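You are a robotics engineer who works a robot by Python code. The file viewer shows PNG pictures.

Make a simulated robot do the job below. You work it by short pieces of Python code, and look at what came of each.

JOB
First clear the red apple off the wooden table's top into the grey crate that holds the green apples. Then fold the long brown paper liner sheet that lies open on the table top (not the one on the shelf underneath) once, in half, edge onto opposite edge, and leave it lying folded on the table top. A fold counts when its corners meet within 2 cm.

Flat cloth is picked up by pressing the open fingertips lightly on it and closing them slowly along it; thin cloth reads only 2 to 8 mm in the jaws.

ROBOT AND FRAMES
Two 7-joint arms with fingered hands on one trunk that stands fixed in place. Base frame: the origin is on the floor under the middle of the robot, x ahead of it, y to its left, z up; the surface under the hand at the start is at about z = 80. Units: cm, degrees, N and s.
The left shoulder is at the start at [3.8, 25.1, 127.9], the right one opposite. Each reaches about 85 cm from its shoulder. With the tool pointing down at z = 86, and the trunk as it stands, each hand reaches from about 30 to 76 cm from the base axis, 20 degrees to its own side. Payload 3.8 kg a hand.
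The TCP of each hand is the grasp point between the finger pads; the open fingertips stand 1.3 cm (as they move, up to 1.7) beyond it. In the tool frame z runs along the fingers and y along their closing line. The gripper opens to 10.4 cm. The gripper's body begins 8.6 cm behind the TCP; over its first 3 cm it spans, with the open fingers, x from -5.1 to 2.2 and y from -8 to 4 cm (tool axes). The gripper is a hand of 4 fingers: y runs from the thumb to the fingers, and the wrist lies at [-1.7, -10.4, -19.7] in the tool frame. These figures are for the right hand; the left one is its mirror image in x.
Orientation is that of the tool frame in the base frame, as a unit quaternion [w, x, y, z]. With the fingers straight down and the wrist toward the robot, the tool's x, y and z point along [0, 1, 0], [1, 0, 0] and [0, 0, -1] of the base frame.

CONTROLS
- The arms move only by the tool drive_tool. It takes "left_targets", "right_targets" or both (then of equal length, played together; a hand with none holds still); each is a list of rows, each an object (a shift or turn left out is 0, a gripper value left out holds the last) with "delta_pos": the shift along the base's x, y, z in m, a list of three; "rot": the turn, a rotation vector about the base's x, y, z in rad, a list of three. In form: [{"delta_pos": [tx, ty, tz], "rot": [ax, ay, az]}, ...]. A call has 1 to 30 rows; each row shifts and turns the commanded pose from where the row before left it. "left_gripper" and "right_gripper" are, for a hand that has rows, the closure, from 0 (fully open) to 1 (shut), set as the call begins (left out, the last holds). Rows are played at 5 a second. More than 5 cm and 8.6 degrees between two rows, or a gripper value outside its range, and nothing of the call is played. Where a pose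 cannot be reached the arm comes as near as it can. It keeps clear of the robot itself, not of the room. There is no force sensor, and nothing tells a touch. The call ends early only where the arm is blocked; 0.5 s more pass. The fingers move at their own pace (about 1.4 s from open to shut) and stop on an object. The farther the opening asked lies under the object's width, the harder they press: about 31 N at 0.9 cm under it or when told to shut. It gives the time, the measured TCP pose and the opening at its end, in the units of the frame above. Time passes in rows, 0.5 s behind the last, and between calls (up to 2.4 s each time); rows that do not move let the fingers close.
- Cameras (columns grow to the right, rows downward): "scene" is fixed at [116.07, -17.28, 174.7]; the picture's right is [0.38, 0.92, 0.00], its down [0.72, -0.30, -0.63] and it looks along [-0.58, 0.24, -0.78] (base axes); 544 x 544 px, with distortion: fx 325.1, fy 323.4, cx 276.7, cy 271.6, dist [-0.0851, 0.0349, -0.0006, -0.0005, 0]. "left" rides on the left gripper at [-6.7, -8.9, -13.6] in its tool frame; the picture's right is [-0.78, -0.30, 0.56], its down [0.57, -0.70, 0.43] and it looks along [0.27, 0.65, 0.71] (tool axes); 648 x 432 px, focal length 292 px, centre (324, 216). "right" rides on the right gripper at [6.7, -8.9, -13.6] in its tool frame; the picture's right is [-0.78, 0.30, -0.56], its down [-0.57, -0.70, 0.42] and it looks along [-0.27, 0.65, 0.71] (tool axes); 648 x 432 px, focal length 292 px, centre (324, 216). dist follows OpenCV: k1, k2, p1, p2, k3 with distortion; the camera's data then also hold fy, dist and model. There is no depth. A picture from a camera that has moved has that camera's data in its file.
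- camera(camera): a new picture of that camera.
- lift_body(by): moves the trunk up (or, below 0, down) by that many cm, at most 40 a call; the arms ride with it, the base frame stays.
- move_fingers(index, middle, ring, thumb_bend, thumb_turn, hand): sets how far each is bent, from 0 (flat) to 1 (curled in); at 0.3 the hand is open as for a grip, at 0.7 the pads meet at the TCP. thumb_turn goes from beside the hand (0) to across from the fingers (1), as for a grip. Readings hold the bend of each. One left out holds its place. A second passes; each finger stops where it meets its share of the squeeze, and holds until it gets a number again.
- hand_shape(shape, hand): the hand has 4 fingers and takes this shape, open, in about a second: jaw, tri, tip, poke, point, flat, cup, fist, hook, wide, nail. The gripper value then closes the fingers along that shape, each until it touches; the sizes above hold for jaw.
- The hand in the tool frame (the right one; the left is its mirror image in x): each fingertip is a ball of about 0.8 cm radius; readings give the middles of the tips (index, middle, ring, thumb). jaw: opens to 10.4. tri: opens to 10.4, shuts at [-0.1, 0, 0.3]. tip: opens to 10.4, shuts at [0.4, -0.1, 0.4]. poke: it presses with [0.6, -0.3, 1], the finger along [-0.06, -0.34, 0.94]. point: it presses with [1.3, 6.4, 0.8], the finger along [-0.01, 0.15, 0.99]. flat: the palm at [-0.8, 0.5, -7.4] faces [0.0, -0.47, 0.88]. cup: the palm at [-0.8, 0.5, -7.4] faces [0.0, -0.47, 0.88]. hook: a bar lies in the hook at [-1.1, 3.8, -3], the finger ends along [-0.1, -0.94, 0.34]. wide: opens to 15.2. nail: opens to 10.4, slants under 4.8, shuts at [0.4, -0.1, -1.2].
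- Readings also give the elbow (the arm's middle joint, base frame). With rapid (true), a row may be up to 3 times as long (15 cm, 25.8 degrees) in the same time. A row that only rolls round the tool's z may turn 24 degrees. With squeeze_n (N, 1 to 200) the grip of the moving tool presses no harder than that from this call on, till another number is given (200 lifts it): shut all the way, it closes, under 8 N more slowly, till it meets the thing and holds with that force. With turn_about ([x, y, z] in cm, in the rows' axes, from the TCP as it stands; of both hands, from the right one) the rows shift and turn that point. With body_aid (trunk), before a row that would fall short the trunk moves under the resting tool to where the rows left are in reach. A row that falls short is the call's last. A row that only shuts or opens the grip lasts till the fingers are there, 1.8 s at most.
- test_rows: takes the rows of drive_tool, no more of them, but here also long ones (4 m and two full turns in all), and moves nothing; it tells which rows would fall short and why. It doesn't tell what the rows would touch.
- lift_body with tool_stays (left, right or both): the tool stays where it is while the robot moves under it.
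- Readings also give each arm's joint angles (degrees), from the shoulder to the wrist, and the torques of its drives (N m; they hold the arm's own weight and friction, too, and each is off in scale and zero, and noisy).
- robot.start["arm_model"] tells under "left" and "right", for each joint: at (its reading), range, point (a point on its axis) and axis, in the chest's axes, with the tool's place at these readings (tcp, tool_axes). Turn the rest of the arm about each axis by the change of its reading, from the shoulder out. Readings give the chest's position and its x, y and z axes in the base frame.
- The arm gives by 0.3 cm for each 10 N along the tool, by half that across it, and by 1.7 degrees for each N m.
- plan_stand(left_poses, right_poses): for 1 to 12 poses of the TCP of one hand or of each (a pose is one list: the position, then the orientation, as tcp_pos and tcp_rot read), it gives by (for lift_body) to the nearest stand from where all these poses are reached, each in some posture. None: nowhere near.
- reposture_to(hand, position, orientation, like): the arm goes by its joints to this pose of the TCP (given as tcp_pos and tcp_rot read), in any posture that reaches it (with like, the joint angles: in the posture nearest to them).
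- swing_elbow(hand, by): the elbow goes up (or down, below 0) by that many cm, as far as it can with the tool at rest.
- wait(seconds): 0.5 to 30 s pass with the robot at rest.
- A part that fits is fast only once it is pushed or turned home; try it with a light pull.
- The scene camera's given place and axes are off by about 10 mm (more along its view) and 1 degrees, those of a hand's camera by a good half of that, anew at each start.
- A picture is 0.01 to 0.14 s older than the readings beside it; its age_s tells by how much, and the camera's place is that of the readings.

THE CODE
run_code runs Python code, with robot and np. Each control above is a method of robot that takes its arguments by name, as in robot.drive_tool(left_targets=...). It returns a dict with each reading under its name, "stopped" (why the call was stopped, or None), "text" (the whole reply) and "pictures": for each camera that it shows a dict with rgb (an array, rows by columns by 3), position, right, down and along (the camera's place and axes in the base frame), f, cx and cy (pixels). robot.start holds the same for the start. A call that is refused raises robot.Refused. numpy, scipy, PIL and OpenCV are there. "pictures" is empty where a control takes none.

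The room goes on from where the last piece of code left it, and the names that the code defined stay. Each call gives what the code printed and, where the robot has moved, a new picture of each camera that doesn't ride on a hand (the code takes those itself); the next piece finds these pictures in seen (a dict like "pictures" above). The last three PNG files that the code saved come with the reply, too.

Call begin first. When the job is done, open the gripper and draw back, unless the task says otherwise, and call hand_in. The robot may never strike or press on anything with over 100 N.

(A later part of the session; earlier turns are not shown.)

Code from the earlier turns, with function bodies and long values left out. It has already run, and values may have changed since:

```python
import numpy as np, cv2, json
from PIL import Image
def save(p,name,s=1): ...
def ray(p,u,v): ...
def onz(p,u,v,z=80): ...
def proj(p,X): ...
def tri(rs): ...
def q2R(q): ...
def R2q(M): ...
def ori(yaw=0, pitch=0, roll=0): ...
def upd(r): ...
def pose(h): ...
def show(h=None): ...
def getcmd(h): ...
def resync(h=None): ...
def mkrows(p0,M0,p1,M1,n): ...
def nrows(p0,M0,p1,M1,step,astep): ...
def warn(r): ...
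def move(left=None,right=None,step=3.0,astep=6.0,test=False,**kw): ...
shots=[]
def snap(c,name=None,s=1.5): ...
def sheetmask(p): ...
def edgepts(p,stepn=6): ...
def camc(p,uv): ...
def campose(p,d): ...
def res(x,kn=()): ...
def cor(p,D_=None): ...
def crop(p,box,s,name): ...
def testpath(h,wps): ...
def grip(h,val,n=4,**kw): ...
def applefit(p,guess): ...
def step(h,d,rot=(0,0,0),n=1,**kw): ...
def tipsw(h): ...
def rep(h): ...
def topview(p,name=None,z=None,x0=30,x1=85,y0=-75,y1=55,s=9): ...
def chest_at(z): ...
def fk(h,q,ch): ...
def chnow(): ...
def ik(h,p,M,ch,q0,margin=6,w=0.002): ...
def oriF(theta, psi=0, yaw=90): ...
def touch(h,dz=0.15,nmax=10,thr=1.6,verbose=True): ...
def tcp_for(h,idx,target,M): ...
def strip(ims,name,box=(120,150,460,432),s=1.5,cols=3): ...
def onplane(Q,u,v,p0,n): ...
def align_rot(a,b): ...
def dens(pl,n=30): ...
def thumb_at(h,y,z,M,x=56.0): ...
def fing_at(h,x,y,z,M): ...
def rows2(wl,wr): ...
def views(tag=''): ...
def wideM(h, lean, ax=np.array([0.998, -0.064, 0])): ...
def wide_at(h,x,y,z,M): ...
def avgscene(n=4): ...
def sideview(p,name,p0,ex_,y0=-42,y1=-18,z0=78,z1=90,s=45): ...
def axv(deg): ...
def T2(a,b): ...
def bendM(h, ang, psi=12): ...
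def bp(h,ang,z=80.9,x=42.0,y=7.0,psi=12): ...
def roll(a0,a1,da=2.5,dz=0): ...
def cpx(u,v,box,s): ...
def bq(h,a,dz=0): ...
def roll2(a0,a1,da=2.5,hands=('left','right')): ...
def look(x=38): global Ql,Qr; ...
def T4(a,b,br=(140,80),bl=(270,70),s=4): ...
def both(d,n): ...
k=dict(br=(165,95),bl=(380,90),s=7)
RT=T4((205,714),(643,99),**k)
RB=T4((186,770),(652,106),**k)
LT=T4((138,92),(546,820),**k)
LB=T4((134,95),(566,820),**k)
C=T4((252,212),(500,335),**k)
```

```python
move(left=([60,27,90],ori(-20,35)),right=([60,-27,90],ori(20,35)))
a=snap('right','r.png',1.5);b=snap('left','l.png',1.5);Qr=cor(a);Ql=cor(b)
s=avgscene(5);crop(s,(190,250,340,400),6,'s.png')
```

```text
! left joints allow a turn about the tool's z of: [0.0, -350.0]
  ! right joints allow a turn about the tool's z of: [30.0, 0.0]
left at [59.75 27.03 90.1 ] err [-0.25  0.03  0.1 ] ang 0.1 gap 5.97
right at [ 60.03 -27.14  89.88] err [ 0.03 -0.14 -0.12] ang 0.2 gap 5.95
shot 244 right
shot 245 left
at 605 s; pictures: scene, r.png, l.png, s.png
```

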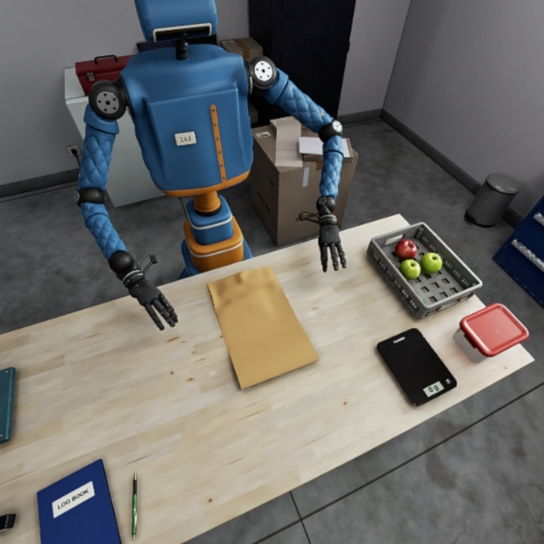

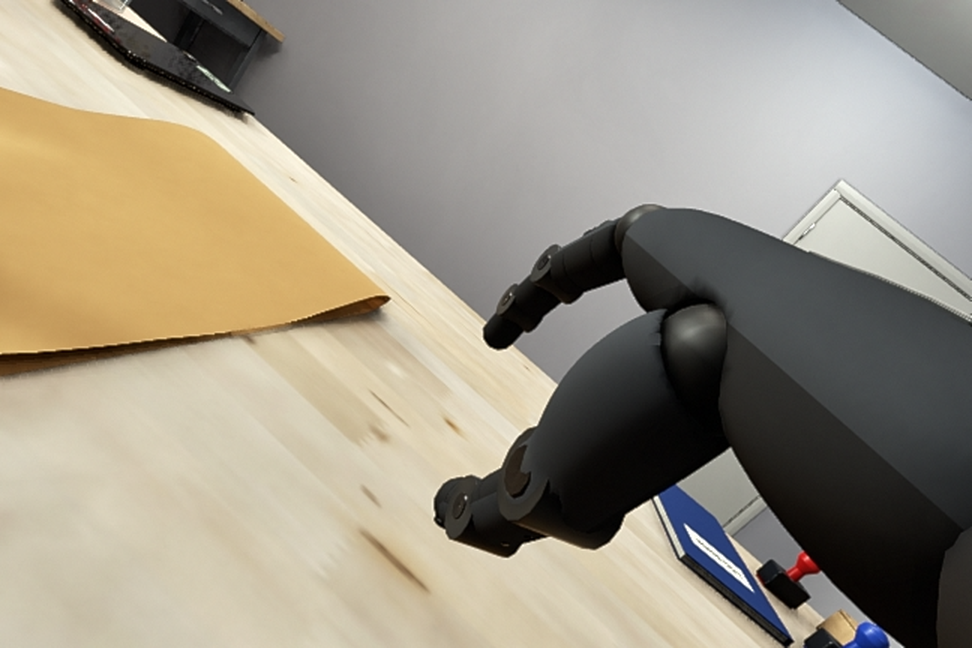

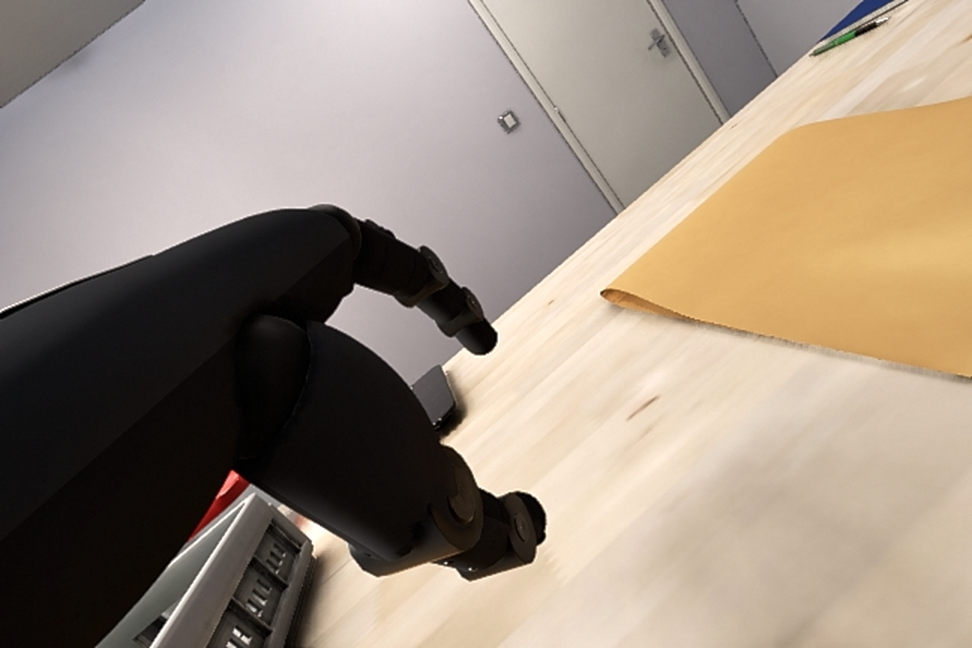

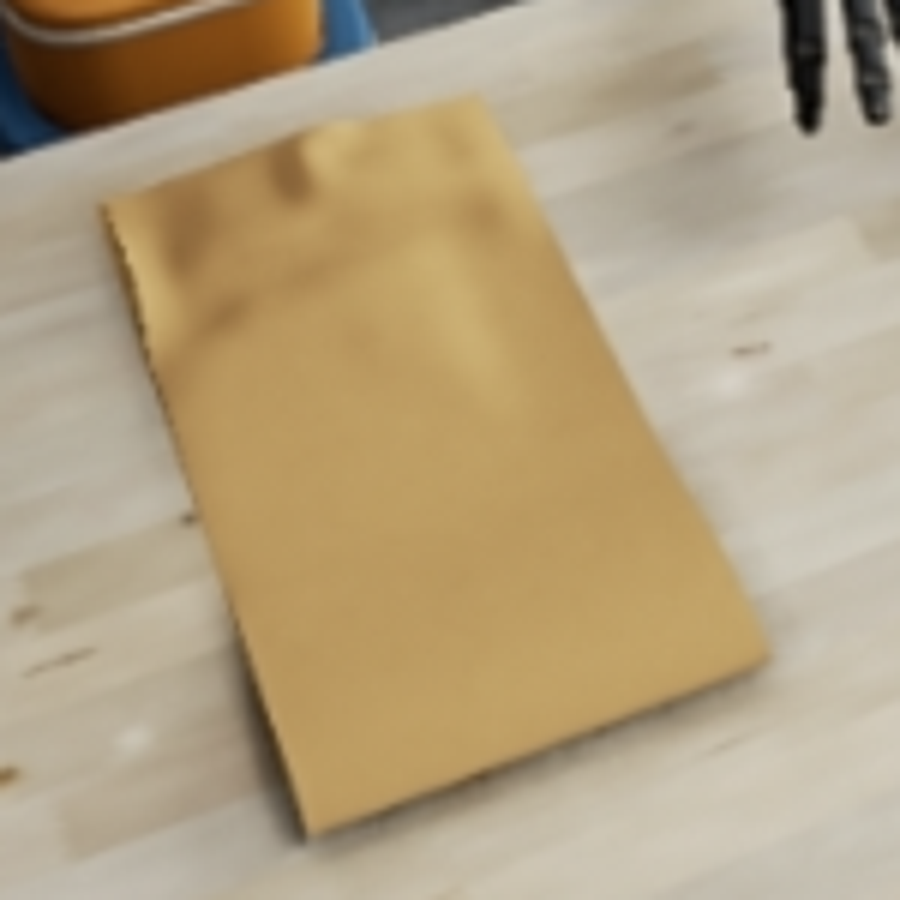

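```python
print(T2((388,297),(790,130)),T2((200,130),(602,292)))
move(left=([46,28,100],ori(-20,20)),right=([46,-28,100],ori(20,20)))
for h in ('left','right'):
    upd(robot.hand_shape(shape='jaw',hand=h))
upd(robot.drive_tool(left_targets=[{}],right_targets=[{}],left_gripper=0,right_gripper=0))
upd(robot.wait(seconds=15))
show()
s=avgscene(4);s0=robot.start['pictures']['scene']['rgb']
Image.fromarray(np.hstack([s0,s['rgb']])).resize((1632,816),Image.LANCZOS).save('cmp.png')
a=snap('right');b=snap('left')
strip([b['rgb'],a['rgb']],'w.png',box=(0,0,648,432),s=1.2,cols=2)
```

```text
(array([ 84.36, -13.45,  82.07]), [0.03, 0.03]) (array([83.64, 12.46, 82.46]), [0.11, 0.11])
  ! left joints allow a turn about the tool's z of: [250.0, 0.0]
  ! right joints allow a turn about the tool's z of: [70.0, -220.0]
left at [46.22 27.95 99.79] err [ 0.22 -0.05 -0.21] ang 0.7 gap 5.95
right at [ 45.98 -27.98  99.93] err [-0.02  0.02 -0.07] ang 0.5 gap 5.95
left [46.19, 27.96, 99.82] [0.147, 0.806, 0.564, 0.104] gap 10.26 elb [17.35, 54.54, 133.31] q [107.5, 67.5, -145.9, 124.5, 163.2, 33.9, -70.4]
right [45.89, -27.85, 100.04] [0.102, 0.564, 0.807, 0.142] gap 9.68 elb [3.81, -44.4, 105.9] q [-3.4, 36.8, -1.1, 125.4, 36.8, -54.9, 3.0]
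t 624.0 chest [1.5, 0.09, 131.8] [0.9994, 0.0, -0.0346]
shot 246 right
shot 247 left
at 626 s; pictures: scene, cmp.png, w.png
```

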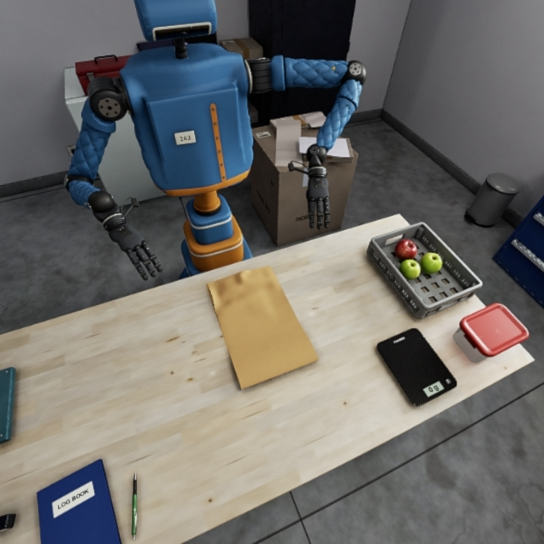

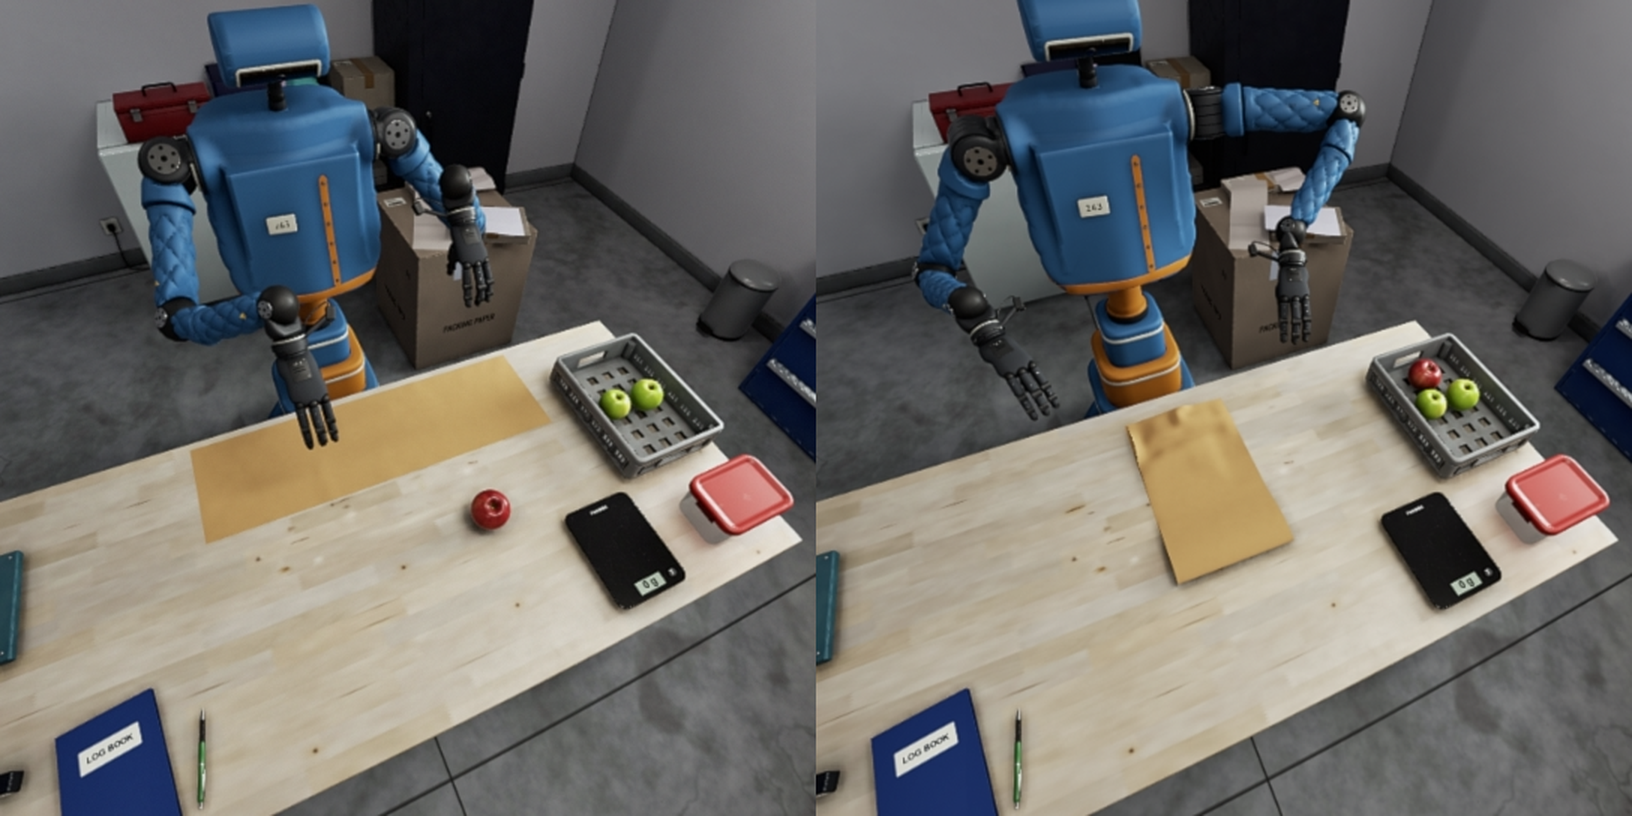

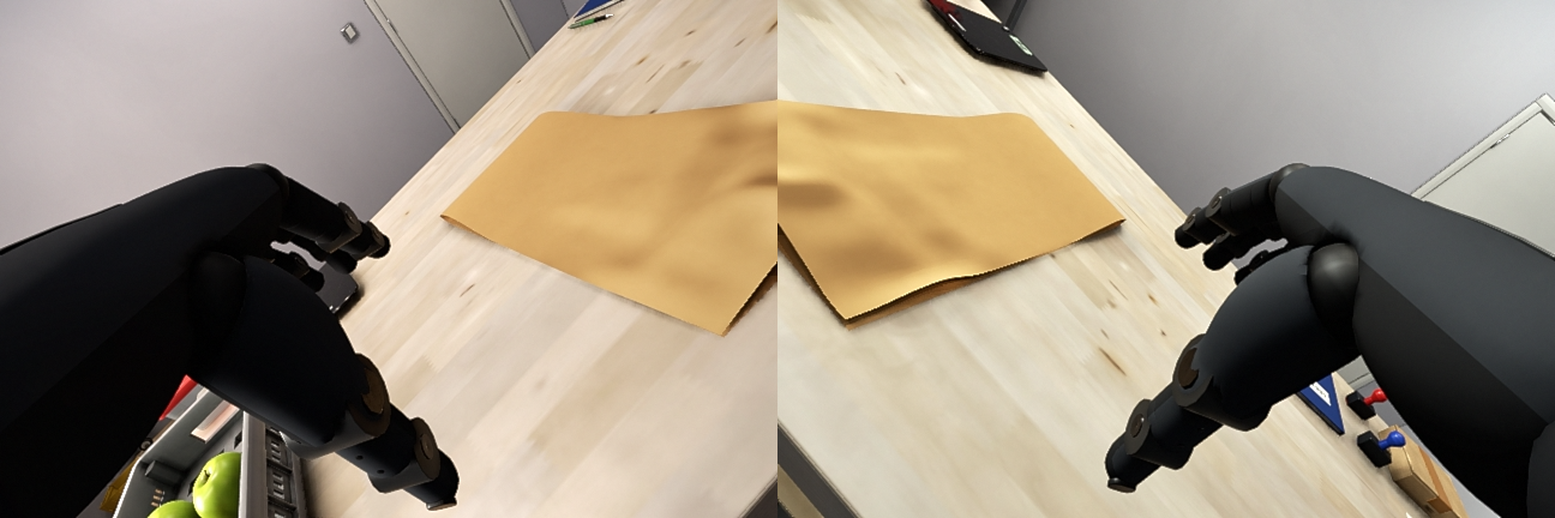

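Request:
hand_in()

```text
Handed in.
```

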